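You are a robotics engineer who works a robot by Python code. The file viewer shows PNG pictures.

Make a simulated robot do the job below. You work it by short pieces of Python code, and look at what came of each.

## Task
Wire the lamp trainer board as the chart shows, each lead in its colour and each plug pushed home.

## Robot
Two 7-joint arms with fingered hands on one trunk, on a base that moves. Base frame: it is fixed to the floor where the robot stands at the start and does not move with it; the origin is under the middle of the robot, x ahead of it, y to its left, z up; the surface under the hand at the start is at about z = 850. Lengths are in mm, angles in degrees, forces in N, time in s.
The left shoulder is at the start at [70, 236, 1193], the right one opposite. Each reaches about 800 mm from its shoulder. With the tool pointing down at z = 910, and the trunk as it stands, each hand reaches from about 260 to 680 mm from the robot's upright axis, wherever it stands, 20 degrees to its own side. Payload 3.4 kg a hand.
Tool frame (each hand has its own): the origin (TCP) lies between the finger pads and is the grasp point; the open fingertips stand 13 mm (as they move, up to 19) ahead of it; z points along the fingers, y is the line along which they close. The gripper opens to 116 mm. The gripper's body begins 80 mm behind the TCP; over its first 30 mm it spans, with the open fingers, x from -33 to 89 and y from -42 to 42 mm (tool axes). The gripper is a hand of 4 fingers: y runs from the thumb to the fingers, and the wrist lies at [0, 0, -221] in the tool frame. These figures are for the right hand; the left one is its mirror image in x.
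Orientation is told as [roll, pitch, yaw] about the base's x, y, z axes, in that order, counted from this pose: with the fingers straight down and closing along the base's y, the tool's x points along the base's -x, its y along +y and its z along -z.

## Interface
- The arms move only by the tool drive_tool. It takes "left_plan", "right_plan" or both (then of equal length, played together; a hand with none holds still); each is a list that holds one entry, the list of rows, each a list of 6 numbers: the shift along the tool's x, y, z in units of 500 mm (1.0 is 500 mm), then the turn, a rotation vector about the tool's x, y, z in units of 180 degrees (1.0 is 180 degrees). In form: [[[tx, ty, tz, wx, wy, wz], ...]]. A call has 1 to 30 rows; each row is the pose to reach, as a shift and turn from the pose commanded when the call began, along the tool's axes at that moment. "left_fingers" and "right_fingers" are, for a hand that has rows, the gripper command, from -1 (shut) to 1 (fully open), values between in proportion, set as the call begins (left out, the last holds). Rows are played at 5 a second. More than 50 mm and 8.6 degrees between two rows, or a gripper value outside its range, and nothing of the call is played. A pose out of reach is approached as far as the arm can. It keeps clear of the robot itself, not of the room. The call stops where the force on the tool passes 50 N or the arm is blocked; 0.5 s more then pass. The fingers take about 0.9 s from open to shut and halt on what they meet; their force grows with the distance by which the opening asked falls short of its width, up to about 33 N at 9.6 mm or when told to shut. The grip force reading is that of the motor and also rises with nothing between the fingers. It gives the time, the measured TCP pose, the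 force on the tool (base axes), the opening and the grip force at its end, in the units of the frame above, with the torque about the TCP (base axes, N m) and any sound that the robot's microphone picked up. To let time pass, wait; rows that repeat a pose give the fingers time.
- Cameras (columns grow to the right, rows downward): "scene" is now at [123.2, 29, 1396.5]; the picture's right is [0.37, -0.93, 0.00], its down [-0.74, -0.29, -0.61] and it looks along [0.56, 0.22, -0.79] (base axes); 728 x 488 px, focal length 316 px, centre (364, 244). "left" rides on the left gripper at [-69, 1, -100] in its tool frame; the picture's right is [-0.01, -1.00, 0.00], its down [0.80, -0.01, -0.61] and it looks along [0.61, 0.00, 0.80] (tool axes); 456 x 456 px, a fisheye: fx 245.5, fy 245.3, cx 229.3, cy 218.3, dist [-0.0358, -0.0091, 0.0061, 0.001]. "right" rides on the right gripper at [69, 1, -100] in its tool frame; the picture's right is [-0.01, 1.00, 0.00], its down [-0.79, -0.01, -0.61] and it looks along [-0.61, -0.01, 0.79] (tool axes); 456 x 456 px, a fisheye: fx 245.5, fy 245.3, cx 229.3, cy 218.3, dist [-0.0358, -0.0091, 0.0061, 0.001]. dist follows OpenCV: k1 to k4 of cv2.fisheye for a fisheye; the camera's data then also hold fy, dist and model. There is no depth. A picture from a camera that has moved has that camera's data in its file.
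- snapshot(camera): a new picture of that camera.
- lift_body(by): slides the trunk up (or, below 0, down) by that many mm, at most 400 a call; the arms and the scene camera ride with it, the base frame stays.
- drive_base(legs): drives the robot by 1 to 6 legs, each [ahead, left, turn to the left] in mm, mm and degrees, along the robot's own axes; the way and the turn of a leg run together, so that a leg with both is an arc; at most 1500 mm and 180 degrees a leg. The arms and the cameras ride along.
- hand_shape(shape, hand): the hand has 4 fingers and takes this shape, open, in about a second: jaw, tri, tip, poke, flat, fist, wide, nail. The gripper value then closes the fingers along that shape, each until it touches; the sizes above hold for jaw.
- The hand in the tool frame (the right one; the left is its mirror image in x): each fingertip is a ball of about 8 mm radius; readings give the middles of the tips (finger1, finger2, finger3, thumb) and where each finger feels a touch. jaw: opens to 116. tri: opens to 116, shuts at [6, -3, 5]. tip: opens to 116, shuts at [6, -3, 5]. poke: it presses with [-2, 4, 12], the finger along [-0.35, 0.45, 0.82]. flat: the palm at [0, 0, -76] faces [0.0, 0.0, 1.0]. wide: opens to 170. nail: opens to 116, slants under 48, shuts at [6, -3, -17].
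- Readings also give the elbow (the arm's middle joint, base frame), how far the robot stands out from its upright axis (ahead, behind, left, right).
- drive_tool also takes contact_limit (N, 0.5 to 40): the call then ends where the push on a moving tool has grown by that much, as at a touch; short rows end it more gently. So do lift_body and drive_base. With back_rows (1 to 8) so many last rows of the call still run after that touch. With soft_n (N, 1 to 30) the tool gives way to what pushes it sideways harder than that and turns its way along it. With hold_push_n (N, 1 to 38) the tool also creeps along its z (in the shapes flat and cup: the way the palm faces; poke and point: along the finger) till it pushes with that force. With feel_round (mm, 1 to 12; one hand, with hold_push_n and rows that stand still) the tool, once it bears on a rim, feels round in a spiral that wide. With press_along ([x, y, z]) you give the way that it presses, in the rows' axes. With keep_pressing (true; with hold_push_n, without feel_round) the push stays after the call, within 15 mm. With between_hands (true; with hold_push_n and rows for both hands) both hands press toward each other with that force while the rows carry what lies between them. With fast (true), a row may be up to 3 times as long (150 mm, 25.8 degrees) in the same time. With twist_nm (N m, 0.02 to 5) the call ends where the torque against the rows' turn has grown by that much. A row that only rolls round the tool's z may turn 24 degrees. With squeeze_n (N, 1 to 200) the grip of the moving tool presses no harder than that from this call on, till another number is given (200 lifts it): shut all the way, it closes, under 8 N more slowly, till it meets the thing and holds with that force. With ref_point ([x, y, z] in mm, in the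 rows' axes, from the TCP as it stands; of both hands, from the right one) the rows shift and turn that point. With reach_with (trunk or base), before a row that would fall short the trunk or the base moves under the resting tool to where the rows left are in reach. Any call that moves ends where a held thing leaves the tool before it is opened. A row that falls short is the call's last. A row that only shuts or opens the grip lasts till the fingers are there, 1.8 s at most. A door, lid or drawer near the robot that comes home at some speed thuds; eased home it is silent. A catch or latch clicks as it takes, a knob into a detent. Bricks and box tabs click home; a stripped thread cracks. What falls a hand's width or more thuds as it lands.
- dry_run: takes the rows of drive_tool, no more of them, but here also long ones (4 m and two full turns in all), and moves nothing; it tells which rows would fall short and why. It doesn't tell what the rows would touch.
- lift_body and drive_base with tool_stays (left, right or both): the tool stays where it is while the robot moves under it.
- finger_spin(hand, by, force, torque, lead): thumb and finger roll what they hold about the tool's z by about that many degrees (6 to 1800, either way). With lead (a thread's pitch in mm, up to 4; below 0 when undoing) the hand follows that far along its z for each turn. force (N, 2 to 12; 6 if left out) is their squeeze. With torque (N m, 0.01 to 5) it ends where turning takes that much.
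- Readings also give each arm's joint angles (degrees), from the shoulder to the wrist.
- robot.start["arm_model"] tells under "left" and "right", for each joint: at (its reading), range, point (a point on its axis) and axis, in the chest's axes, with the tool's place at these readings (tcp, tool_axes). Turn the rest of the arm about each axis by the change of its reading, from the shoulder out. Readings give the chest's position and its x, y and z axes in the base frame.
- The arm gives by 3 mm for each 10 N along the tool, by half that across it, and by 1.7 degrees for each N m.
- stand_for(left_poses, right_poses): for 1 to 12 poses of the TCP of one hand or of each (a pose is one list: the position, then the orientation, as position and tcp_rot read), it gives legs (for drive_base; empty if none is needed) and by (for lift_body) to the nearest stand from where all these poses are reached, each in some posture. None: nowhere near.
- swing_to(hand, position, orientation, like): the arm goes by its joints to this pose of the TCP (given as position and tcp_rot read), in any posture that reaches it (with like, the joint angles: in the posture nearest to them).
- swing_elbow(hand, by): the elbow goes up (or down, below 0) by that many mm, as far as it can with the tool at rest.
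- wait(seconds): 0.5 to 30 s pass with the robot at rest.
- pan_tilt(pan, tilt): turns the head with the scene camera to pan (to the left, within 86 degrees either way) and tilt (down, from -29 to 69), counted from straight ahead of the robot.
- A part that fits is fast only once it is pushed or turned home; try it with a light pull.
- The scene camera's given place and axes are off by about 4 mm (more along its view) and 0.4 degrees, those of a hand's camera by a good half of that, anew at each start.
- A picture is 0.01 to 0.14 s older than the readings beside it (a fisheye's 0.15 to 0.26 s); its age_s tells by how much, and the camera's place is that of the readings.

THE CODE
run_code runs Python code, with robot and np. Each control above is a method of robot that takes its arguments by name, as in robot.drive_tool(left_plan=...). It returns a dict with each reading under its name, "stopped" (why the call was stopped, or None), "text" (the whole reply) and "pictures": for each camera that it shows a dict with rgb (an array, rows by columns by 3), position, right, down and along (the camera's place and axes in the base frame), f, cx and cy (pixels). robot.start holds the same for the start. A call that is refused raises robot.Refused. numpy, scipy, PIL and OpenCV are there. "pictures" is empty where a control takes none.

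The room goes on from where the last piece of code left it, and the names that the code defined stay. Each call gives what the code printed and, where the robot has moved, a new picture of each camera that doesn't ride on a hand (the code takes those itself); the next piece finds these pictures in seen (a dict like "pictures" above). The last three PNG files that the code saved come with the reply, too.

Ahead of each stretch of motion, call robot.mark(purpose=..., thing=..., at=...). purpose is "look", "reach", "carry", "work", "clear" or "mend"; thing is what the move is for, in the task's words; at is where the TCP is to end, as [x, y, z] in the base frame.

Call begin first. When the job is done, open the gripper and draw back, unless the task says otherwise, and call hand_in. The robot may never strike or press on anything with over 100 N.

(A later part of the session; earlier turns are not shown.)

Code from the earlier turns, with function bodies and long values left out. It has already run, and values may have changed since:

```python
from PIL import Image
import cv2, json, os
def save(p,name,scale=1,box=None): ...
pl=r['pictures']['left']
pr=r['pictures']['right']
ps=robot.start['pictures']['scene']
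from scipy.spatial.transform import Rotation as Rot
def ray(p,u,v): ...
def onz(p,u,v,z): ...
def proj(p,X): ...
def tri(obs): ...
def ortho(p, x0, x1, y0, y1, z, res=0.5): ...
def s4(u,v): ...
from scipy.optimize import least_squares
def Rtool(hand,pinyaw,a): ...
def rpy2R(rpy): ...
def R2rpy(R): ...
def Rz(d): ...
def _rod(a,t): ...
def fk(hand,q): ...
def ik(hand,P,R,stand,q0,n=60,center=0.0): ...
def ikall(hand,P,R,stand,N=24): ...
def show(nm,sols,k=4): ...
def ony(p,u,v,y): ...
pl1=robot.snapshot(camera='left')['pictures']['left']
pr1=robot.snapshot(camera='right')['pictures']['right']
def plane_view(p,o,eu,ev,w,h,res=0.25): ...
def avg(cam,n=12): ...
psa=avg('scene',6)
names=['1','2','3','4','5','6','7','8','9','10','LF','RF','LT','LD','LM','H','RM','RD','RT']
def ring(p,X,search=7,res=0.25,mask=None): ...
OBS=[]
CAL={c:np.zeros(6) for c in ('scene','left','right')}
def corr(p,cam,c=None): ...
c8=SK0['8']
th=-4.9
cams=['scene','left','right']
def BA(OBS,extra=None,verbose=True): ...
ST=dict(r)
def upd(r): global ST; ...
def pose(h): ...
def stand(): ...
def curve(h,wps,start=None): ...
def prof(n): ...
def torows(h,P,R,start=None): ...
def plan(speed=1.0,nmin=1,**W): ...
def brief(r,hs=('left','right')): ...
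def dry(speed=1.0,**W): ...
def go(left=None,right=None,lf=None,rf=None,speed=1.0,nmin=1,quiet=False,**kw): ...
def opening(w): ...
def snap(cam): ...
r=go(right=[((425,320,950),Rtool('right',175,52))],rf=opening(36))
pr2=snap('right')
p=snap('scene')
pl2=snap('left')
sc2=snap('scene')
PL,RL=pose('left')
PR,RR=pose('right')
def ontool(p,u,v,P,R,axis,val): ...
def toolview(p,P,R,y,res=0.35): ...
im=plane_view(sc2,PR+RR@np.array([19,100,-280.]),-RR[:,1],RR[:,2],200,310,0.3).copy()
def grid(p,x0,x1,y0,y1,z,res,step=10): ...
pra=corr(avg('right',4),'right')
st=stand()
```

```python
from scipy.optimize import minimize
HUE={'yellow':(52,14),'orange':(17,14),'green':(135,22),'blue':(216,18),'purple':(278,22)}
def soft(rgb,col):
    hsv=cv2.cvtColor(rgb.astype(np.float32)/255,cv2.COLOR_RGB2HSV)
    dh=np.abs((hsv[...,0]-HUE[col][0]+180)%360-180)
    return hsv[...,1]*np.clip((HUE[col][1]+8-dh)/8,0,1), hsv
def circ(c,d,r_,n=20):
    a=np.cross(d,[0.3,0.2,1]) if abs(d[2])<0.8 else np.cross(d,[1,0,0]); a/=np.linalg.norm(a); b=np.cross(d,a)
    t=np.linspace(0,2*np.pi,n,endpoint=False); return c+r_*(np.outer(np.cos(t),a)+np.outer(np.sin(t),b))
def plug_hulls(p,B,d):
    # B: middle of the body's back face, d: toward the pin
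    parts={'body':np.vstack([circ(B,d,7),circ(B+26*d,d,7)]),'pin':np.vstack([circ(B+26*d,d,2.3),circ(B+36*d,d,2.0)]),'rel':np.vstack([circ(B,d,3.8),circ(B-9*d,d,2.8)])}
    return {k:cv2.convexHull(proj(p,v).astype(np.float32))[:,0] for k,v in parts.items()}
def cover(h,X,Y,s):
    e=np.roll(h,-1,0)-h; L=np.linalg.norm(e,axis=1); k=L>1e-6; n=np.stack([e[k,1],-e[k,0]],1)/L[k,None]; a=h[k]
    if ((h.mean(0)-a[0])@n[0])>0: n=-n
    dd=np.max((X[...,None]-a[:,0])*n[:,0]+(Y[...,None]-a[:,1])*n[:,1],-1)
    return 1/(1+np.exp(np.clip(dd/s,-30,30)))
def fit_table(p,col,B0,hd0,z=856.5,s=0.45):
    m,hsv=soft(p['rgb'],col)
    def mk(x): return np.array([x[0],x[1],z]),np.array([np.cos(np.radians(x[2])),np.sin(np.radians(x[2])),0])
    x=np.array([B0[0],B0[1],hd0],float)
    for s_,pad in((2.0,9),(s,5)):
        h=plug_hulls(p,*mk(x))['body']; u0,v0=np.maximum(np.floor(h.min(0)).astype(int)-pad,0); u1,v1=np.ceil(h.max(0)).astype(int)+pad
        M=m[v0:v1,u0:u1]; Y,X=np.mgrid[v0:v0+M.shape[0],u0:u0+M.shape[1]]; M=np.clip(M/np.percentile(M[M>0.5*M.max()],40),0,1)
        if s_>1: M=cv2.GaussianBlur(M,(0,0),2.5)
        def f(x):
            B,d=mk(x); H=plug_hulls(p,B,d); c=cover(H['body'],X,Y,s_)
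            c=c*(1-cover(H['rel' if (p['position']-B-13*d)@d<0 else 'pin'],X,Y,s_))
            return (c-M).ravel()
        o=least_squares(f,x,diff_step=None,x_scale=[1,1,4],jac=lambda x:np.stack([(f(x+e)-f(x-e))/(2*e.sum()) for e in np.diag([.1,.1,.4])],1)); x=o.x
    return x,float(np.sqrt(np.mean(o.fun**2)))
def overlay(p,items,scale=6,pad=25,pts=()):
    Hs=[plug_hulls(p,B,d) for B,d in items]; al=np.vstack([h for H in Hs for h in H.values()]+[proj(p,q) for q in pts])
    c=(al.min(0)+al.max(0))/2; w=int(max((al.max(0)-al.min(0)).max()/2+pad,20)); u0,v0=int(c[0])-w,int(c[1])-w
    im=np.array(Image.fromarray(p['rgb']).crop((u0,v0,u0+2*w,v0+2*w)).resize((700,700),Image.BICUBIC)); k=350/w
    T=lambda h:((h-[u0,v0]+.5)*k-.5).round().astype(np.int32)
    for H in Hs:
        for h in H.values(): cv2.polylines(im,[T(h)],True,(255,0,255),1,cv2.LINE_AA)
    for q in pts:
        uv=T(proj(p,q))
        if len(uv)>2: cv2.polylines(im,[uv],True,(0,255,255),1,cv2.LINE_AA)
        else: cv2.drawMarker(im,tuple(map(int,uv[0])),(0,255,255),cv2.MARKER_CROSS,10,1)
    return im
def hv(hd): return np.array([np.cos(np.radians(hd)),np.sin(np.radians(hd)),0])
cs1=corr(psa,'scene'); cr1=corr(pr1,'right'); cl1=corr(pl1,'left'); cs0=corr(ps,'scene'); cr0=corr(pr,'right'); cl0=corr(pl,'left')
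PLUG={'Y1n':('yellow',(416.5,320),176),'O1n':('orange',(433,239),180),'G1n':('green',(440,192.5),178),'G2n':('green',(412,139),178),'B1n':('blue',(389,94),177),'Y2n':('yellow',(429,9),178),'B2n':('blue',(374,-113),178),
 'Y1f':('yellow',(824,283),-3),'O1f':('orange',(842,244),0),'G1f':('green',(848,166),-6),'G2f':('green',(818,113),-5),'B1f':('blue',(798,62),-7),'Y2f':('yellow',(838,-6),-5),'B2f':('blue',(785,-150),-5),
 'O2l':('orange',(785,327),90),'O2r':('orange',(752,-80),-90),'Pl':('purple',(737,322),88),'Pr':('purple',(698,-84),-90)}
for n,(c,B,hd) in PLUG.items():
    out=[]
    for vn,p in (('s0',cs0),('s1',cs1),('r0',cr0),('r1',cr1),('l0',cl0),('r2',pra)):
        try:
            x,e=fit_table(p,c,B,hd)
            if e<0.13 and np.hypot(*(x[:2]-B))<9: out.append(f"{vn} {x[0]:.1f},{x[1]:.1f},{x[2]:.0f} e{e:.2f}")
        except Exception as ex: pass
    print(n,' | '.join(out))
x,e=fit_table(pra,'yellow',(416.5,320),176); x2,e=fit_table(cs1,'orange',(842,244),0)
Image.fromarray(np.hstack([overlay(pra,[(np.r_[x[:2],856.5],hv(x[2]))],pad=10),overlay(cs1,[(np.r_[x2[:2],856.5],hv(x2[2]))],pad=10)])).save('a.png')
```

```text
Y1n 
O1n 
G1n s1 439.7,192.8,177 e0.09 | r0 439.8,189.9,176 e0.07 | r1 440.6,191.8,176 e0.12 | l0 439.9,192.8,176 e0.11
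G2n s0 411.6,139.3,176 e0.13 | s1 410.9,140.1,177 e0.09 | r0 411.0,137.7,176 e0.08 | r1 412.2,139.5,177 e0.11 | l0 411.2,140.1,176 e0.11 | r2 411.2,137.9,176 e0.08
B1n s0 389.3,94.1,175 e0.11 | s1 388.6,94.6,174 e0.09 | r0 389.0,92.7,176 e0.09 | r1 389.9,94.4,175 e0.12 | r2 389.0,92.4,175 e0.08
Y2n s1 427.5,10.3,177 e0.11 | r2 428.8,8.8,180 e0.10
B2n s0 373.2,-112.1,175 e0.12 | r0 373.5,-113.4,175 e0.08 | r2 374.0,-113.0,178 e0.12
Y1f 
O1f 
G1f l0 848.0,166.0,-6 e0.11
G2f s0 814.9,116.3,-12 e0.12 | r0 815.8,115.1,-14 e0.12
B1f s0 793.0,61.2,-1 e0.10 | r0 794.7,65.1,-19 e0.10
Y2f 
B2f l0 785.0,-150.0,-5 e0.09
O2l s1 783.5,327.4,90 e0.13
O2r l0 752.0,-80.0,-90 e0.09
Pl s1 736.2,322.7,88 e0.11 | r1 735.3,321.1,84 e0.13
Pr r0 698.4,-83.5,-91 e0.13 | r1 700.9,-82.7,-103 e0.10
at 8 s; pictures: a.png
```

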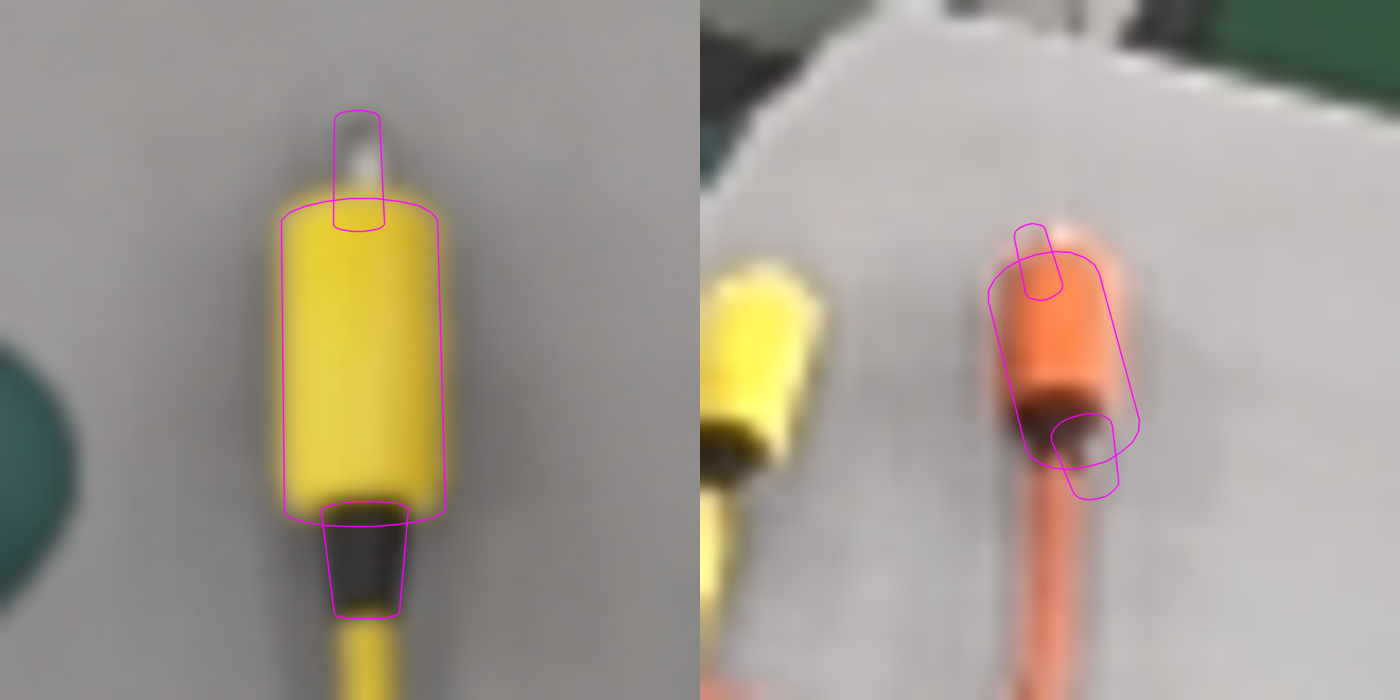

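```python
def plug_hulls(p,B,d):
    parts={'body':np.vstack([circ(B,d,7),circ(B+26*d,d,7)]),'pin':np.vstack([circ(B+26*d,d,2.3),circ(B+36*d,d,2.0)]),'rel':np.vstack([circ(B,d,4.3),circ(B-9*d,d,3.0)]),'cord':np.vstack([circ(B-9*d,d,2.3),circ(B-25*d,d,2.3)])}
    return {k:cv2.convexHull(proj(p,v).astype(np.float32))[:,0] for k,v in parts.items()}
def softm(rgb,col):
    m,hsv=soft(rgb,col); c=m*hsv[...,2]; k=c>0.6*c.max()
    return np.clip(np.minimum(m/np.median(m[k]),c/(0.8*np.median(c[k]))),0,1)
def render(p,B,d,X,Y,s_):
    H=plug_hulls(p,B,d); c=cover(H['body'],X,Y,s_); rel=cover(H['rel'],X,Y,s_); cd=cover(H['cord'],X,Y,s_)
    if (p['position']-B)@d<0: return np.maximum(c*(1-rel),cd*0.9)
    c=np.maximum(c,cd*0.9*(1-rel))
    return c*(1-cover(H['pin'],X,Y,s_)) if (p['position']-B-26*d)@d>0 else c
def fit_table(p,col,B0,hd0,z=856.5,s=0.45):
    def mk(x): return np.array([x[0],x[1],z]),hv(x[2])
    x=np.array([B0[0],B0[1],hd0],float)
    for s_,pad in((1.3,7),(s,4)):
        h=plug_hulls(p,*mk(x))['body']; u0,v0=np.maximum(np.floor(h.min(0)).astype(int)-pad,0); u1,v1=np.ceil(h.max(0)).astype(int)+pad
        M=softm(p['rgb'][v0:v1,u0:u1],col); Y,X=np.mgrid[v0:v0+M.shape[0],u0:u0+M.shape[1]]
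        G=(lambda a:cv2.GaussianBlur(a.astype(np.float32),(0,0),2.0)) if s_>1 else (lambda a:a)
        M=G(M)
        f=lambda x:(G(render(p,*mk(x),X,Y,s))-M).ravel().astype(float)
        o=least_squares(f,x,x_scale=[1,1,4],jac=lambda x:np.stack([(f(x+e)-f(x-e))/(2*e.sum()) for e in np.diag([.1,.1,.4])],1)); x=o.x
    return x,float(np.sqrt(np.mean(o.fun**2)))
for n,(c,B,hd) in PLUG.items():
    out=[]
    for vn,p in (('s0',cs0),('s1',cs1),('r0',cr0),('r1',cr1),('l0',cl0),('r2',pra)):
        try:
            x,e=fit_table(p,c,B,hd)
            if e<0.16 and 0.01<np.hypot(*(x[:2]-B))<9: out.append(f"{vn} {x[0]:.1f},{x[1]:.1f},{x[2]:.0f} e{e:.2f}")
        except Exception as ex: pass
    print(n,' | '.join(out))
A=73.0; BACK=5.0; ZT=849.5
def Htool(h): return np.array([-19.,0,4.]) if h=='right' else np.array([19.,0,4.])
def pickpose(h,B,hd,up=0.0,a=None):
    R=Rtool(h,hd,a or A); H=np.array([B[0],B[1],ZT+8.3+up])+BACK*hv(hd)
    return H-R@Htool(h),R
dry(right=[pickpose('right',(433,239),180,35),pickpose('right',(433,239),180,0)])
```

```text
Y1n s0 416.7,319.4,175 e0.06 | s1 416.2,320.1,176 e0.07 | r0 416.0,317.7,177 e0.09 | r1 416.6,319.3,175 e0.09 | l0 416.1,320.7,176 e0.08 | r2 416.2,319.6,175 e0.10
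O1n s0 433.1,239.5,181 e0.07 | s1 432.5,239.7,181 e0.07 | r0 432.4,237.3,180 e0.09 | r1 433.1,238.8,181 e0.09 | l0 432.2,240.0,181 e0.08
numpy/_core/fromnumeric.py:3860: RuntimeWarning: Mean of empty slice.
  return _methods._mean(a, axis=axis, dtype=dtype,
numpy/_core/_methods.py:144: RuntimeWarning: invalid value encountered in divide
  ret = ret.dtype.type(ret / rcount)
G1n s0 440.2,192.4,178 e0.09 | s1 439.6,192.6,178 e0.09 | r0 439.6,190.0,176 e0.06 | r1 440.3,191.8,177 e0.07 | l0 439.6,192.9,177 e0.05
G2n s0 411.5,139.3,176 e0.08 | s1 410.8,139.9,177 e0.08 | r0 410.7,137.7,175 e0.06 | r1 411.8,138.9,175 e0.07 | l0 411.0,140.1,177 e0.04 | r2 410.9,137.3,175 e0.10
B1n s0 389.4,94.1,175 e0.07 | s1 388.1,94.7,176 e0.07 | r0 388.8,92.5,175 e0.06 | r1 389.6,94.0,175 e0.07 | l0 389.1,94.5,175 e0.06 | r2 388.7,91.8,175 e0.11
Y2n s0 428.0,9.6,177 e0.08 | s1 427.4,9.9,177 e0.09 | r0 427.5,8.3,178 e0.08 | r1 428.7,9.5,178 e0.09 | l0 427.8,9.9,177 e0.06 | r2 428.2,6.0,178 e0.08
B2n s0 373.2,-112.1,175 e0.09 | r0 373.3,-113.4,175 e0.07 | r1 373.7,-111.6,178 e0.09 | l0 374.0,-112.0,176 e0.07
Y1f s0 820.4,284.4,-4 e0.11 | s1 821.9,284.9,-5 e0.10 | r1 821.9,283.7,-5 e0.11
O1f s0 838.8,243.9,1 e0.10 | s1 839.2,244.1,2 e0.09 | r1 839.7,242.6,2 e0.10
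G1f s0 844.1,166.4,-2 e0.08 | s1 845.2,167.1,-3 e0.11 | r0 843.9,164.8,-3 e0.08 | r1 844.6,165.7,-3 e0.09
G2f s0 815.6,113.9,-5 e0.09 | s1 816.1,114.2,-5 e0.10 | r0 815.8,112.4,-5 e0.08 | r1 815.9,113.2,-5 e0.09
B1f s0 794.3,63.0,-7 e0.11 | s1 794.8,63.5,-8 e0.10 | r0 794.2,61.8,-8 e0.11 | r1 794.4,61.5,-7 e0.11
Y2f r0 834.8,-5.5,-5 e0.12
B2f s0 777.4,-147.5,-4 e0.09 | s1 777.7,-147.5,-5 e0.12 | r0 777.1,-149.3,-4 e0.09
O2l s0 783.9,327.9,87 e0.07 | s1 784.2,327.9,89 e0.07 | r1 783.0,326.0,85 e0.09
O2r s0 752.5,-77.9,-93 e0.06 | s1 752.4,-77.9,-95 e0.08 | r0 752.8,-79.9,-91 e0.08
Pl s0 735.8,321.8,84 e0.05 | s1 735.8,322.8,83 e0.05 | r1 735.5,321.2,83 e0.07
Pr s0 698.7,-82.1,-93 e0.05 | s1 698.6,-82.0,-95 e0.09 | r0 699.2,-83.9,-93 e0.08 | r1 698.2,-81.6,-94 e0.13
5 every row is in reach
right fingertips at the last pose, as now bent (base frame): [[417.0, 263.0, 894.0], [429.0, 263.0, 857.0], [429.0, 211.0, 857.0], [418.0, 211.0, 894.0]]
at 8 s; pictures: scene
```

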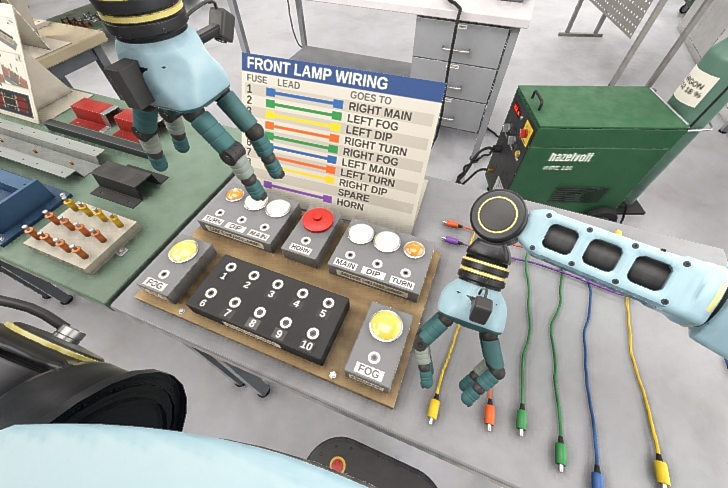

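```python
import warnings; warnings.filterwarnings('ignore')
P,R=pickpose('right',(432.7,239.5),181,28)
robot.mark(purpose="reach", thing="orange lead, near plug", at=list(map(float,P-[0,0,28])))
r=go(right=[(P,R)],rf=opening(25),speed=.8); print(P,R2rpy(R))
def tips(h):
    P,R=pose(h); return P+np.array(ST[h+'_fingertips'])@R.T
def tipcircles(p,h):
    return [circ(t,(t-p['position'])/np.linalg.norm(t-p['position']),8,30) for t in tips(h)]
pr3raw=avg('right',3); pr3=corr(pr3raw,'right')
x,e=fit_table(pr3,'orange',(432.7,239.5),181); print(x,e,ST['right_fingertips'])
Image.fromarray(overlay(pr3,[(np.r_[x[:2],856.5],hv(x[2]))],pad=10,pts=tipcircles(pr3,'right'))).save('a.png')
save(pr3,'r.png',2)
```

```text
right [427.2, 237.3, 905.1] [0.4, 73.2, 1.2] F [0.5, 0.6, 0.2] w 24.9 g 0.1 q [71.0, 22.0, -103.0, 75.0, 134.0, -115.0, -37.0]
t 9.5 stopped None chest [161.5, 377.0, 1189.3] ["right joints allow a turn about the tool's z of: [230.0, -130.0]"]
[426.  239.4 905.1] [-0. 73.  1.]
[430.9 238.  181.1] 0.10728156782053491 [[18.6, 20.0, 4.7], [-19.2, 20.1, 5.9], [-19.0, -19.7, 4.6], [19.7, -20.0, 4.1]]
at 9 s; pictures: scene, a.png, r.png
```

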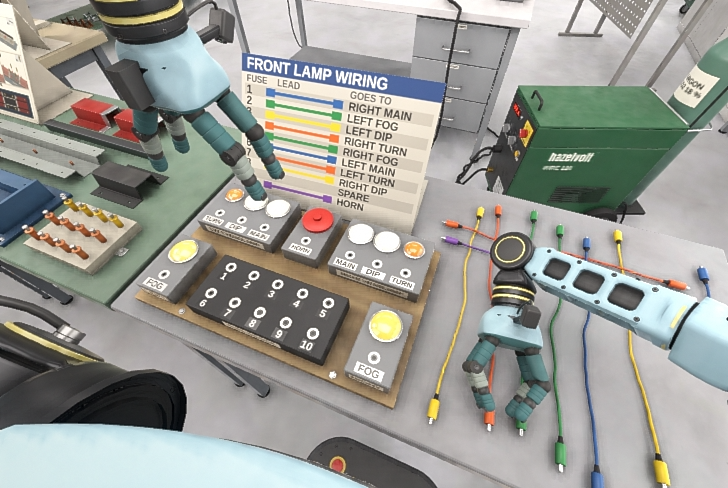

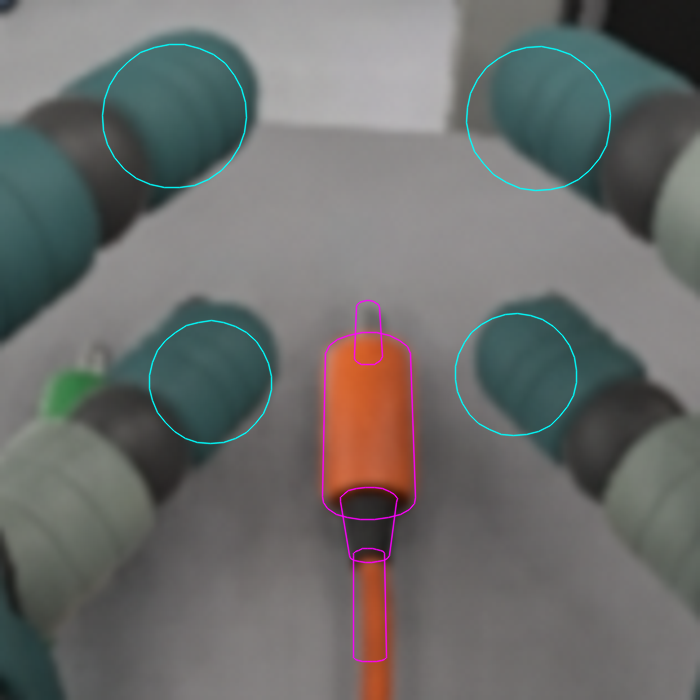

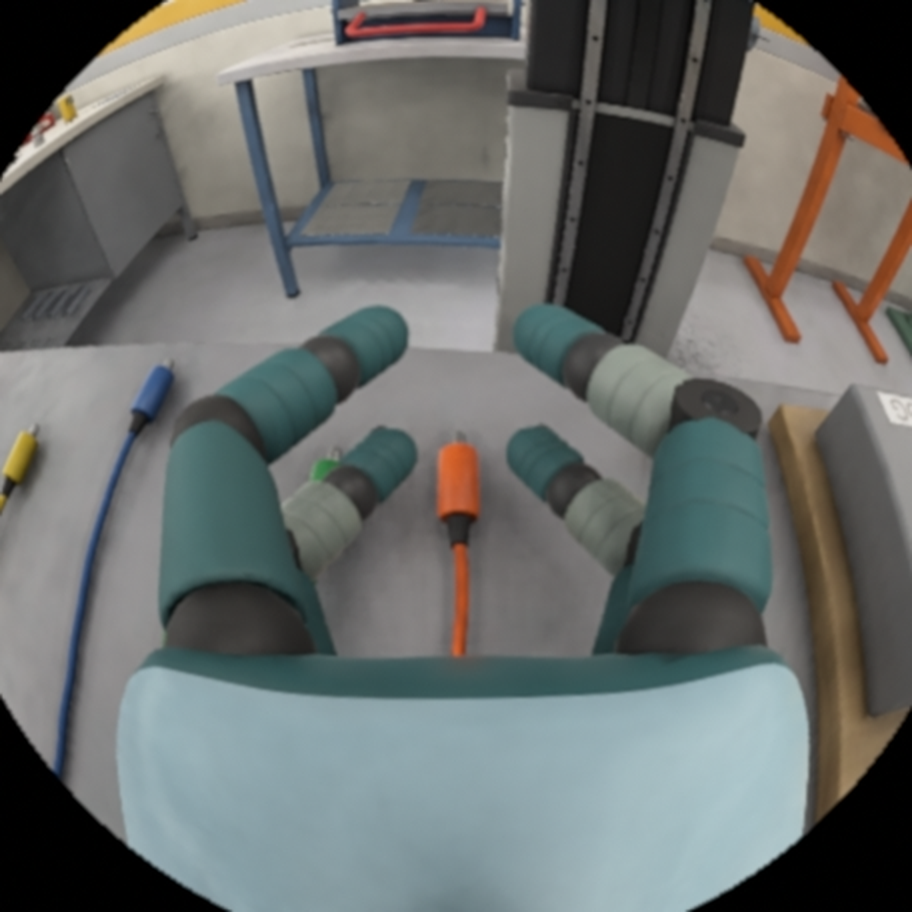

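```python
from scipy.ndimage import map_coordinates
def teal(rgb):
    f=rgb.astype(np.float32); return np.clip(((f[...,1]+f[...,2])/2-f[...,0])/(f.mean(2)+20),0,1)
def tipfit(p,T,ang,half=65):
    c=proj(p,T)[0]; r0=8*p['f']/np.linalg.norm(T-p['position']); m=teal(p['rgb']); pts=[]
    for it in range(2):
        pts=[]
        for a in np.radians(np.arange(ang-half,ang+half+1,5)):
            s=np.arange(0.4*r0,1.6*r0,.2); v=map_coordinates(m,[c[1]+s*np.sin(a),c[0]+s*np.cos(a)],order=1)
            th=(np.median(v[:8])+np.median(v[-8:]))/2; k=np.where(v<th)[0]
            if len(k): pts.append(c+s[k[0]]*np.array([np.cos(a),np.sin(a)]))
        pts=np.array(pts); rr=r0*7.6/8
        c=least_squares(lambda c:np.linalg.norm(pts-c,axis=1)-rr,c,loss='soft_l1',f_scale=.4).x
    return c,np.std(np.linalg.norm(pts-c,axis=1))
def uncorr(p,cam):
    c=CAL[cam]; B=np.stack([p['right'],p['down'],p['along']],1); A_=B@Rot.from_rotvec(np.radians(c[3:])).as_matrix().T
    q=dict(p); q['position']=p['position']-A_@c[:3]; q['right'],q['down'],q['along']=A_.T; return q
pr2raw=uncorr(pra,'right')
TIPOBS=[]
S0=robot.start
def addtips(praw,cam,P,R,tp):
    for t in tp:
        T=P+R@np.array(t); uv=proj(praw,T)[0]; wide=abs(t[1])>50
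        ang=(-75 if wide else -25) if uv[0]<229 else (-105 if wide else -155)
        c,e=tipfit(corr(praw,cam),T,ang); print(cam,t,np.round(c-proj(corr(praw,cam),T)[0],1),round(e,2))
        if e<0.9: TIPOBS.append((praw,cam,T,c))
def nom(h,w): return [[x,s*(w/2+8),4.8] for x in (19,-19) for s in (1,-1)]
addtips(pl,'left',np.array(S0['left_position']),rpy2R(S0['left_tcp_rot']),nom('left',116))
addtips(pr,'right',np.array(S0['right_position']),rpy2R(S0['right_tcp_rot']),nom('right',115.8))
addtips(pr3raw,'right',*pose('right'),nom('right',24.2))
PO=[]
for n,(c,B,hd) in PLUG.items():
    for cam,praw in (('scene',ps),('scene',psa),('right',pr),('right',pr1),('left',pl),('right',pr2raw),('right',pr3raw)):
        p=corr(praw,cam)
        try: x,e=fit_table(p,c,B,hd)
        except Exception: continue
        if e<0.112 and 0.01<np.hypot(*(x[:2]-B))<9 and abs((x[2]-hd+180)%360-180)<8: PO.append((praw,cam,n,proj(p,np.r_[x[:2],856.5]+13*hv(x[2]))[0],np.r_[x[:2],856.5]+13*hv(x[2])))
print(len(PO))
def BA2(OBS,PO,TIPOBS):
    vids=list({id(o[0]):0 for o in OBS+PO}); pn=list({o[2]:0 for o in PO})
    def unpack(x):
        cal={c:x[6*i:6*i+6] for i,c in enumerate(cams)}
        bx,by,bt,zf,zp=x[18:23]
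        lay={**{str(i+1):(58,100-50*i) for i in range(5)},**{str(i+6):(0,100-50*i) for i in range(5)},'LF':(0,205),'RF':(0,-205),'H':(164,0),'LM':(164,95),'LD':(164,150),'LT':(164,205),'RM':(164,-95),'RD':(164,-150),'RT':(164,-205)}
        Rb=Rz(bt); sk={n:np.array([bx,by,0])+Rb@np.array([*lay[n],zf]) for n in lay}
        for i,n in enumerate(pn): sk[n]=np.r_[x[23+2*i:25+2*i],zp]
        return cal,sk,x[23+2*len(pn):].reshape(-1,6)
    def f(x):
        cal,sk,dv=unpack(x); res=[]; cache={}
        for o in OBS+PO:
            p,cam,n,uv=o[:4]
            if id(p) not in cache: cache[id(p)]=corr(p,cam,cal[cam]+dv[vids.index(id(p))])
            q=cache[id(p)]; d=np.linalg.norm(sk[n]-q['position'])
            res+=list((proj(q,sk[n])[0]-uv)/np.hypot(0.2 if len(o)==4 else .3,0.3*q['f']/d))
        for p,cam,T,uv in TIPOBS: res+=list((proj(corr(p,cam,cal[cam]),T)[0]-uv)/[1.0,2.0])
        res+=list(cal['scene']/[3,3,4,.3,.3,.3])+list(cal['left']/[1.6,1.6,2.2,.2,.2,.2])+list(cal['right']/[1.6,1.6,2.2,.2,.2,.2])
        res+=list((dv/[.5,.5,.5,.08,.08,.08]).ravel())
        return np.array(res)
    x0=np.r_[np.zeros(18),c8[0],c8[1],th,900,856.5,np.array([[o[4][:2] for o in PO if o[2]==n][0] for n in pn]).ravel(),np.zeros(6*len(vids))]
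    s=least_squares(f,x0,loss='soft_l1',f_scale=2); cal,sk,dv=unpack(s.x)
    print('rms',np.sqrt(np.mean(s.fun**2)),np.round(s.x[18:23],2).tolist()); print({k:np.round(v,2).tolist() for k,v in cal.items()}); print(np.round(dv,2).tolist())
    print([np.round(proj(corr(p,cam,cal[cam]),T)[0]-uv,1).tolist() for p,cam,T,uv in TIPOBS])
    return cal,sk
cal,sk=BA2(OBS,PO,TIPOBS)
```

```text
left [19, 66.0, 4.8] [-1.5  2.6] 0.22
left [19, -66.0, 4.8] [-2.1  2.8] 1.2
left [-19, 66.0, 4.8] [-1.   4.7] 0.26
left [-19, -66.0, 4.8] [-2.2  4.2] 0.19
right [19, 65.9, 4.8] [ 0.  -5.4] 0.47
right [19, -65.9, 4.8] [ 0.7 -4.6] 0.39
right [-19, 65.9, 4.8] [ 1.4 -5.5] 0.41
right [-19, -65.9, 4.8] [ 0.1 -4.3] 1.85
right [19, 20.1, 4.8] [ 4.2 -4.6] 0.13
right [19, -20.1, 4.8] [ 2.8 -4.7] 0.2
right [-19, 20.1, 4.8] [ 3.9 -4.5] 0.12
right [-19, -20.1, 4.8] [ 2.  -4.6] 0.15
71
rms 0.4290337720591422 [457.6, 627.96, -4.9, 899.8, 856.81]
{'scene': [4.53, -1.96, 1.11, -0.16, -0.19, 0.16], 'left': [2.02, -2.28, -0.29, -0.02, -0.03, 0.14], 'right': [-0.31, 2.24, -2.81, 0.09, 0.13, 0.1]}
[[0.05, 0.14, -0.31, -0.0, 0.0, 0.01], [0.6, -0.08, 0.03, 0.01, 0.03, 0.09], [0.05, -0.2, 0.33, -0.01, -0.01, 0.0], [-0.15, 0.3, -0.23, -0.03, -0.02, -0.06], [0.22, -0.22, -0.01, 0.02, -0.02, -0.04], [0.04, 0.03, 0.01, 0.01, 0.03, 0.02], [-0.13, -0.21, 0.06, 0.02, -0.0, 0.02], [0.32, 0.36, -0.03, -0.03, 0.02, -0.0]]
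[[0.5, -0.5], [-0.2, -1.6], [-0.9, -1.3], [2.1, 0.9], [0.8, -0.2], [0.7, 1.6], [-1.7, -0.4], [-0.5, -0.4], [-1.7, 0.4], [-0.2, 0.5]]
at 9 s; pictures: none, as the robot has not moved
```

```python
CAL.update(cal); SK={n:sk[n] for n in names}; ZT=849.8
def Htool(h): return np.array([-19.,0,4.8]) if h=='right' else np.array([19.,0,4.8])
pr3=corr(pr3raw,'right'); x,e=fit_table(pr3,'orange',(432.7,239.5),181,z=856.8); print(x,e,sk['O1n'])
P,R=pickpose('right',x[:2],x[2],0.3)
r=go(right=[(P,R)],nmin=4,contact_limit=4); print(P,R2rpy(R)); print(tips('right'))
p=snap('right'); x2,e=fit_table(p,'orange',x[:2],x[2],z=856.8); print(x2,e)
Image.fromarray(overlay(p,[(np.r_[x[:2],856.8],hv(x[2]))],pad=10,pts=tipcircles(p,'right'))).save('a.png')
```

```text
[433.8 236.9 181.1] 0.10831348370944073 [421.5 237.2 856.8]
right [429.0, 238.2, 877.1] [0.2, 73.1, 1.8] F [0.8, 0.1, -0.2] w 24.9 g 0.1 q [70.0, 19.0, -107.0, 70.0, 132.0, -114.0, -42.0]
t 11.2 stopped None chest [161.6, 377.1, 1188.8] ["right joints allow a turn about the tool's z of: [230.0, -130.0]"]
[427.8 236.8 878. ] [ 0.  73.   1.1]
[[418.5 257.9 893.6]
 [428.4 258.3 857. ]
 [430.7 218.6 857.6]
 [419.9 217.9 894.7]]
[436.1 240.1 181.3] 0.13479818052639103
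at 11 s; pictures: scene, a.png
```

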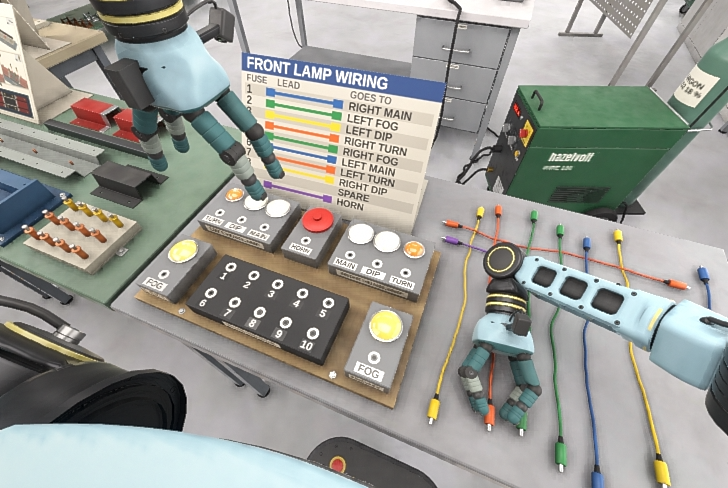

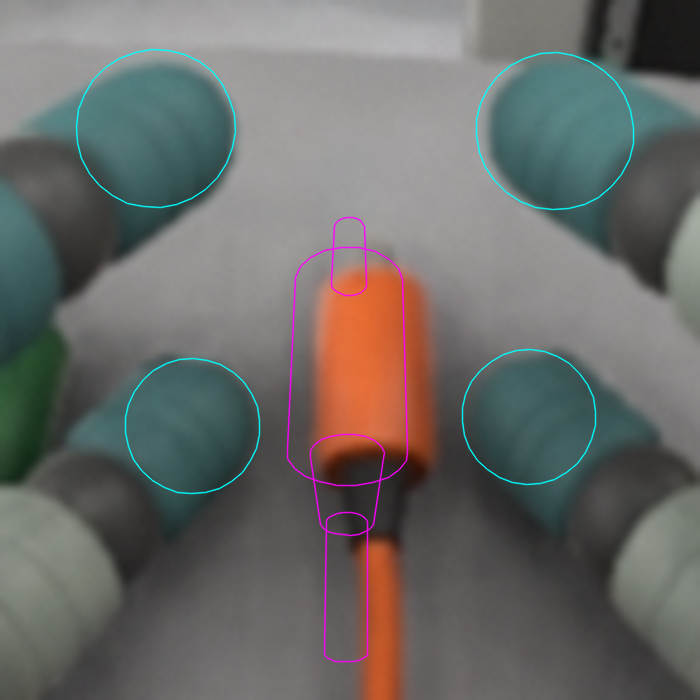

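```python
for i in range(2):
    praw=robot.snapshot(camera='right')['pictures']['right']; p=corr(praw,'right'); print(praw['position'],praw['along']*100,praw['age_s'],fit_table(p,'orange',x[:2],x[2],z=856.8))
P,R=pose('right'); print(P+R@np.array([69,1,-100]), R.T@(praw['position']-P))
s=snap('scene'); print(fit_table(s,'yellow',(417,318),176,z=856.8), sk['Y1n'])
print(fit_table(p,'blue',(390,92),176,z=856.8),sk['B1n']-13*hv(175))
Image.fromarray(np.hstack([grid(corr(psa,'scene'),370,470,190,290,856.8,.15),grid(s,370,470,190,290,856.8,.15)])).save('a.png')
Image.fromarray(overlay(s,[(np.r_[x[:2],856.8],hv(x[2]))],pad=10,pts=tipcircles(s,'right'))).save('b.png')
```

```text
[504.4 240.8 972.5] [-58.4  -2.  -81.1] 0.244 (array([436.1, 240.1, 181.2]), 0.1336973565832139)
[504.4 240.8 972.5] [-58.4  -2.  -81.1] 0.244 (array([436.1, 240.1, 181.2]), 0.13489164888494912)
[504.6 241.2 972.2] [ 69.3   0.6 -99.9]
(array([418.1, 317.7, 175.2]), 0.05371616164717173) [405.3 319.1 856.8]
(array([393.1,  95.7, 177.7]), 0.14726656020728446) [390.8  92.1 856.8]
at 11 s; pictures: a.png, b.png
```

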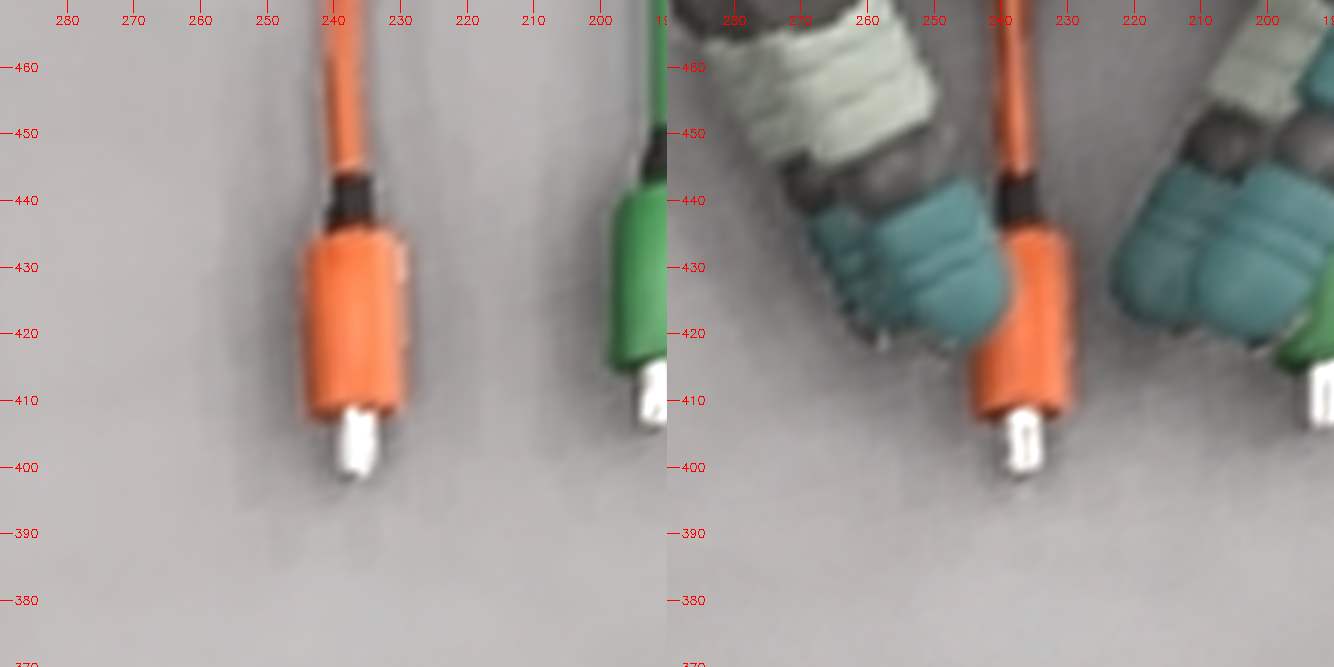

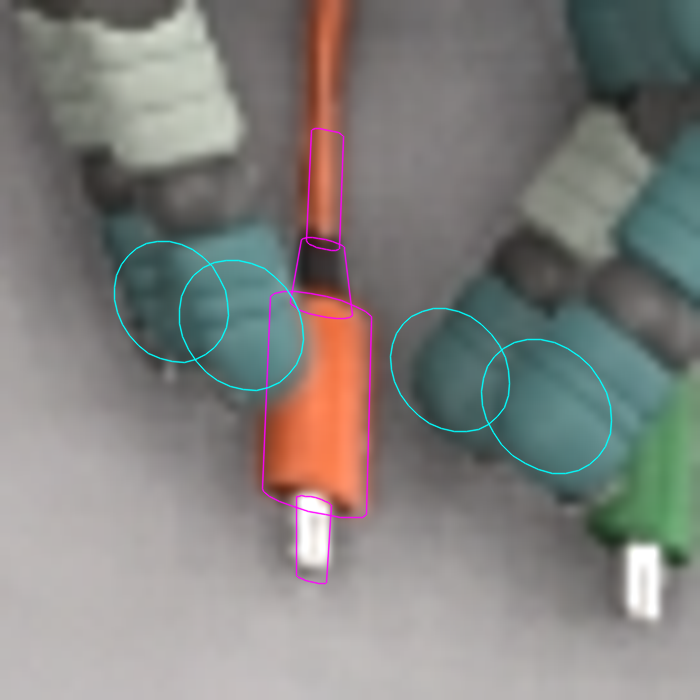

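```python
P,R=pose('right')
r=go(right=[(P+[1.7,1.0,0],R)],quiet=True)
r=upd(robot.drive_tool(right_plan=[[[0]*6]*2],right_fingers=-1.0)); brief(r,['right']); print(ST['right_fingertips']); print([k for k in r])
p=snap('right'); x2,e=fit_table(p,'orange',x2[:2],x2[2],z=856.8); print(x2,e)
Image.fromarray(overlay(p,[(np.r_[x2[:2],856.8],hv(x2[2]))],pad=10,pts=tipcircles(p,'right'))).save('a.png')
```

```text
right [430.1, 237.8, 876.1] [0.0, 73.1, 1.6] F [0.1, -0.2, 0.7] w 2.6 g 33.1 q [70.0, 19.0, -106.0, 69.0, 132.0, -114.0, -42.0]
t 13.5 stopped None chest [161.5, 377.1, 1188.8] ['right_touch: [-, [-19.2, 7.8, 4.1], [-18.5, -7.6, 3.6], -]', "right joints allow a turn about the tool's z of: [230.0, -130.0]"]
[[18.7, 4.7, 3.4], [-18.4, 11.9, 4.2], [-19.3, -10.3, 3.3], [18.7, -4.4, 2.8]]
['stopped', 'text', 'clock', 'left_position', 'left_tcp_rot', 'left_wrist_force', 'left_mean force', 'left_ft_torque', 'left_gripper_width', 'left_grasp_force', 'left_shape', 'left_fingertips', 'left_joint angles', 'left_elbow', 'right_position', 'right_tcp_rot', 'right_wrist_force', 'right_mean force', 'right_ft_torque', 'right_gripper_width', 'right_grasp_force', 'right_shape', 'right_fingertips', 'right_touch', 'right_joint angles', 'right_elbow', "right joints allow a turn about the tool's z of", 'trunk travel left (down, up)', 'robot x, y, heading', 'stands out', 'chest position', 'chest axes', 'head pan, tilt', 'pictures']
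[436.6 239.2 179.7] 0.24198637163521752
at 14 s; pictures: scene, a.png
```

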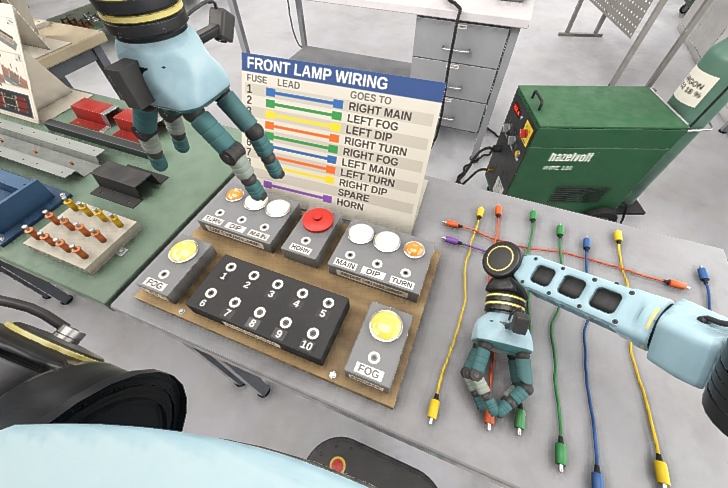

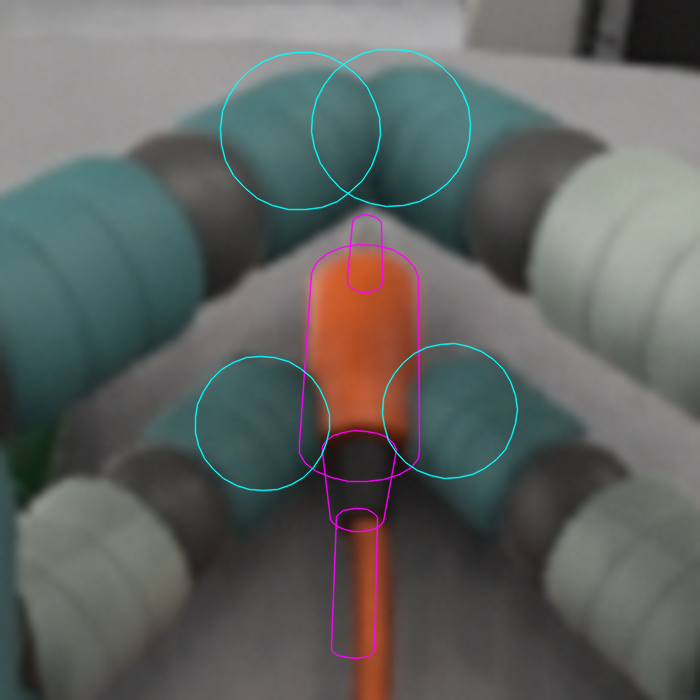

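```python
def poseH(h,H,hd,a):
    R=Rtool(h,hd,a); return np.array(H,float)-R@Htool(h),R
def Hnow(h):
    P,R=pose(h); return P+R@Htool(h)
H=Hnow('right')
W=[poseH('right',H+[8,-2,28],181,66),poseH('right',(515,180,925),200,A-90)]
robot.mark(purpose="carry", thing="orange lead, near plug", at=list(map(float,W[-1][0])))
r=go(right=W,speed=.9); print(ST['right_fingertips'],ST.get('right_touch'))
p=snap('right'); save(p,'r.png',2)
s=snap('scene'); save(s,'s.png',4,(420,180,680,440))
```

```text
right [496.5, 172.9, 925.1] [0.2, -15.9, 19.4] F [-0.8, -0.1, -0.1] w 2.6 g 33.1 q [94.0, 69.0, -105.0, 144.0, 68.0, -72.0, -36.0]
t 17.2 stopped None chest [159.6, 376.3, 1183.2] ['right_touch: [-, [-19.4, 6.6, 3.8], [-19.5, -6.8, 4.2], -]', "right joints allow a turn about the tool's z of: [210.0, -140.0]"]
[[18.7, 4.7, 3.4], [-19.2, 10.6, 4.0], [-19.3, -10.3, 3.3], [18.7, -4.4, 2.8]] [None, [-19.4, 6.6, 3.8], [-19.5, -6.8, 4.2], None]
at 17 s; pictures: scene, r.png, s.png
```

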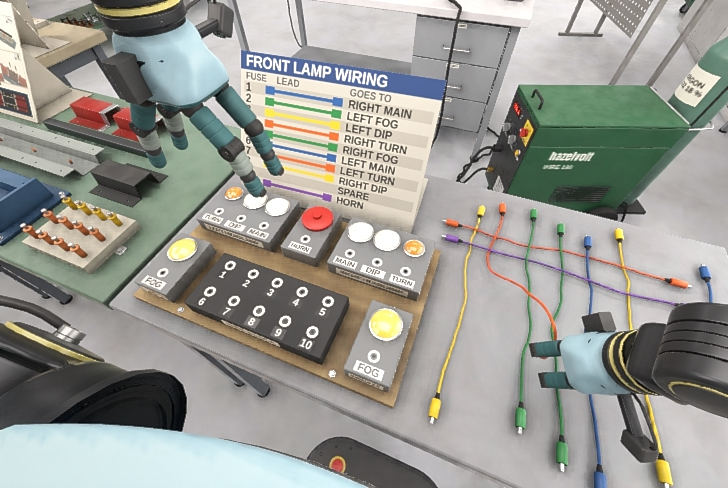

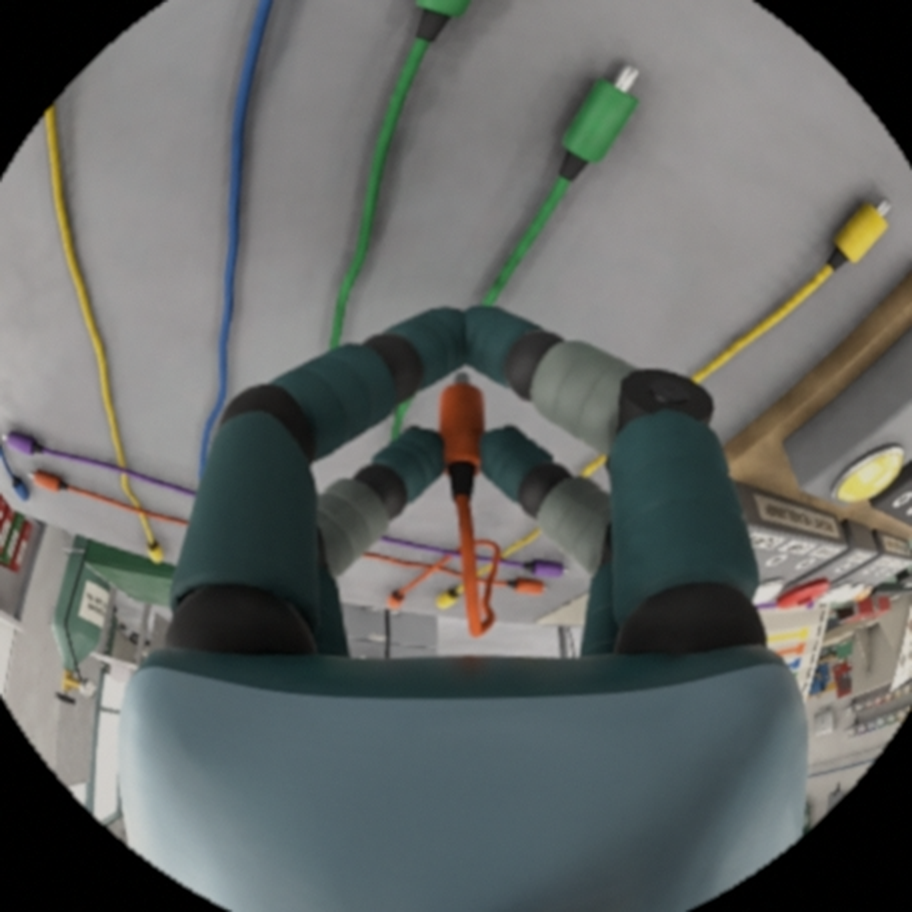

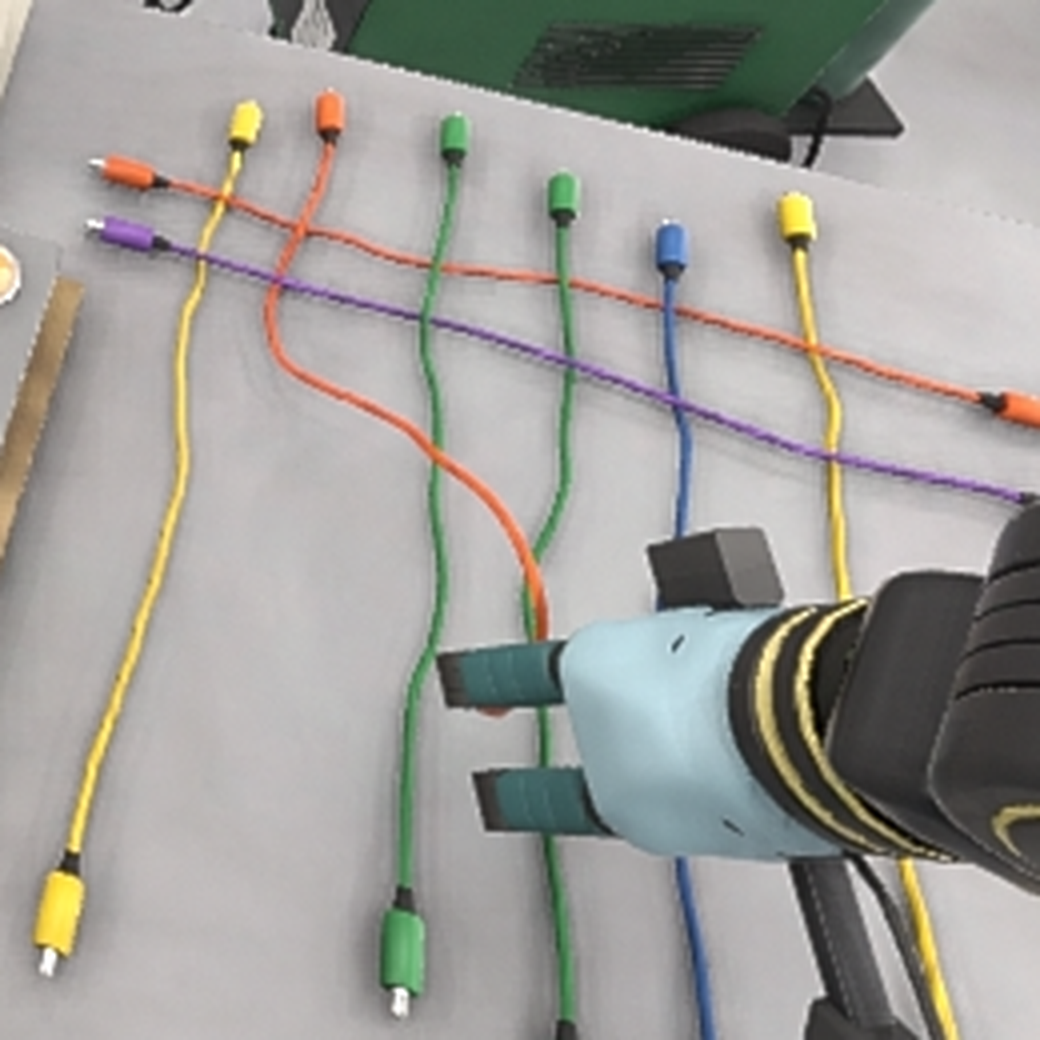

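```python
def armpts(h,q,st=None):
    st=st or stand(); Rb=Rz(st[2]); o=np.array([st[0]+5.5,st[1],st[3]])
    p,R,pts,_=fk(h,q); return Rb@p+o,Rb@R,pts@Rb.T+o
xf,e=fit_table(s,'orange',(841,242),2,z=856.8); print(xf,e)
qL=np.array(ST['left_joint angles'])
for tgt in [((700,400,1120),15,60),((760,330,1020),5,68),((835,244,920),2,73)]:
    P,R=poseH('left',*tgt)
    sol=ik('left',P,R,stand(),[71,-4,-115,55,0,-59,-155],center=.15); print(tgt,np.round(sol[0]),sol[1:])
    for u in np.linspace(0,1,8):
        p_,R_,pts=armpts('left',qL+(sol[0]-qL)*u); print('   tcp',np.round(p_),'wrist',np.round(pts[5]),'elbow',np.round(pts[3]))
P,R=pickpose('left',xf[:2],xf[2],0); print(ik('left',P,R,stand(),[71,-4,-115,55,0,-59,-155],center=.15))
print(armpts('right',ST['right_joint angles'])[2])
```

```text
[846.3 234.2   1.2] 0.09126313683318445
((700, 400, 1120), 15, 60) [ 131.   15. -116.  110.   66.  -86. -156.] (np.float64(6.155684021788414e-08), np.float64(15.58858960638031), array([ 462.7,  633.6, 1351.1]))
   tcp [ 511.  635. 1164.] wrist [ 511.  635. 1385.] elbow [ 283.  831. 1335.]
   tcp [ 551.  560. 1208.] wrist [ 515.  716. 1360.] elbow [ 267.  867. 1265.]
   tcp [ 603.  525. 1307.] wrist [ 538.  737. 1317.] elbow [ 294.  875. 1198.]
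   tcp [ 667.  509. 1373.] wrist [ 573.  691. 1288.] elbow [ 352.  857. 1159.]
   tcp [ 724.  439. 1366.] wrist [ 591.  596. 1285.] elbow [ 420.  817. 1163.]
   tcp [ 736.  334. 1291.] wrist [ 576.  487. 1290.] elbow [ 471.  761. 1207.]
   tcp [ 716.  304. 1182.] wrist [ 541.  398. 1278.] elbow [ 488.  698. 1277.]
   tcp [ 705.  401. 1139.] wrist [ 520.  352. 1250.] elbow [ 463.  634. 1351.]
((760, 330, 1020), 5, 68) [ 111.    4. -122.   95.   40.  -79. -151.] (np.float64(6.015979035259115e-08), np.float64(20.603580868288958), array([ 506.7,  575.4, 1267.9]))
   tcp [ 511.  635. 1164.] wrist [ 511.  635. 1385.] elbow [ 283.  831. 1335.]
   tcp [ 567.  576. 1187.] wrist [ 531.  728. 1344.] elbow [ 274.  868. 1257.]
   tcp [ 641.  543. 1247.] wrist [ 567.  750. 1274.] elbow [ 304.  874. 1181.]
   tcp [ 722.  508. 1273.] wrist [ 613.  693. 1216.] elbow [ 364.  848. 1131.]
   tcp [ 781.  418. 1239.] wrist [ 638.  579. 1189.] elbow [ 434.  796. 1120.]
   tcp [ 785.  304. 1158.] wrist [ 623.  453. 1177.] elbow [ 491.  727. 1149.]
   tcp [ 760.  262. 1063.] wrist [ 583.  357. 1155.] elbow [ 517.  651. 1204.]
   tcp [ 763.  330. 1039.] wrist [ 558.  312. 1122.] elbow [ 507.  575. 1268.]
((835, 244, 920), 2, 73) [  77.  -16. -112.   44.   13.  -64. -164.] (np.float64(2.252758847760326e-06), np.float64(7.0637195147371), array([ 483.6,  483.7, 1114.7]))
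   tcp [ 511.  635. 1164.] wrist [ 511.  635. 1385.] elbow [ 283.  831. 1335.]
   tcp [ 602.  614. 1175.] wrist [ 556.  764. 1331.] elbow [ 284.  870. 1245.]
   tcp [ 712.  624. 1174.] wrist [ 607.  814. 1214.] elbow [ 314.  870. 1153.]
   tcp [ 819.  604. 1106.] wrist [ 664.  762. 1091.] elbow [ 367.  830. 1081.]
   tcp [884. 507. 999.] wrist [ 701.  630. 1009.] elbow [ 427.  758. 1044.]
   tcp [887. 375. 910.] wrist [700. 474. 976.] elbow [ 475.  668. 1043.]
   tcp [858. 283. 879.] wrist [668. 338. 979.] elbow [ 496.  572. 1072.]
   tcp [836. 244. 940.] wrist [ 624.  237. 1004.] elbow [ 484.  484. 1115.]
(array([  69.3,  -22.2, -120.7,   27. ,   13.1,  -51.3, -158.3]), np.float64(16.58578471740059), np.float64(0.7928828682808877), array([ 458.3,  460.3, 1084.2]))
[[ 212.4  200.9 1183.3]
 [ 206.7  134.2 1183.2]
 [ 229.    55.4 1185.1]
 [ 308.1 -121.3 1183.6]
 [ 366.9  -40.7 1166. ]
 [ 435.7  151.8 1137.6]
 [ 449.9  157.  1084.8]]
at 17 s; pictures: none, as the robot has not moved
```

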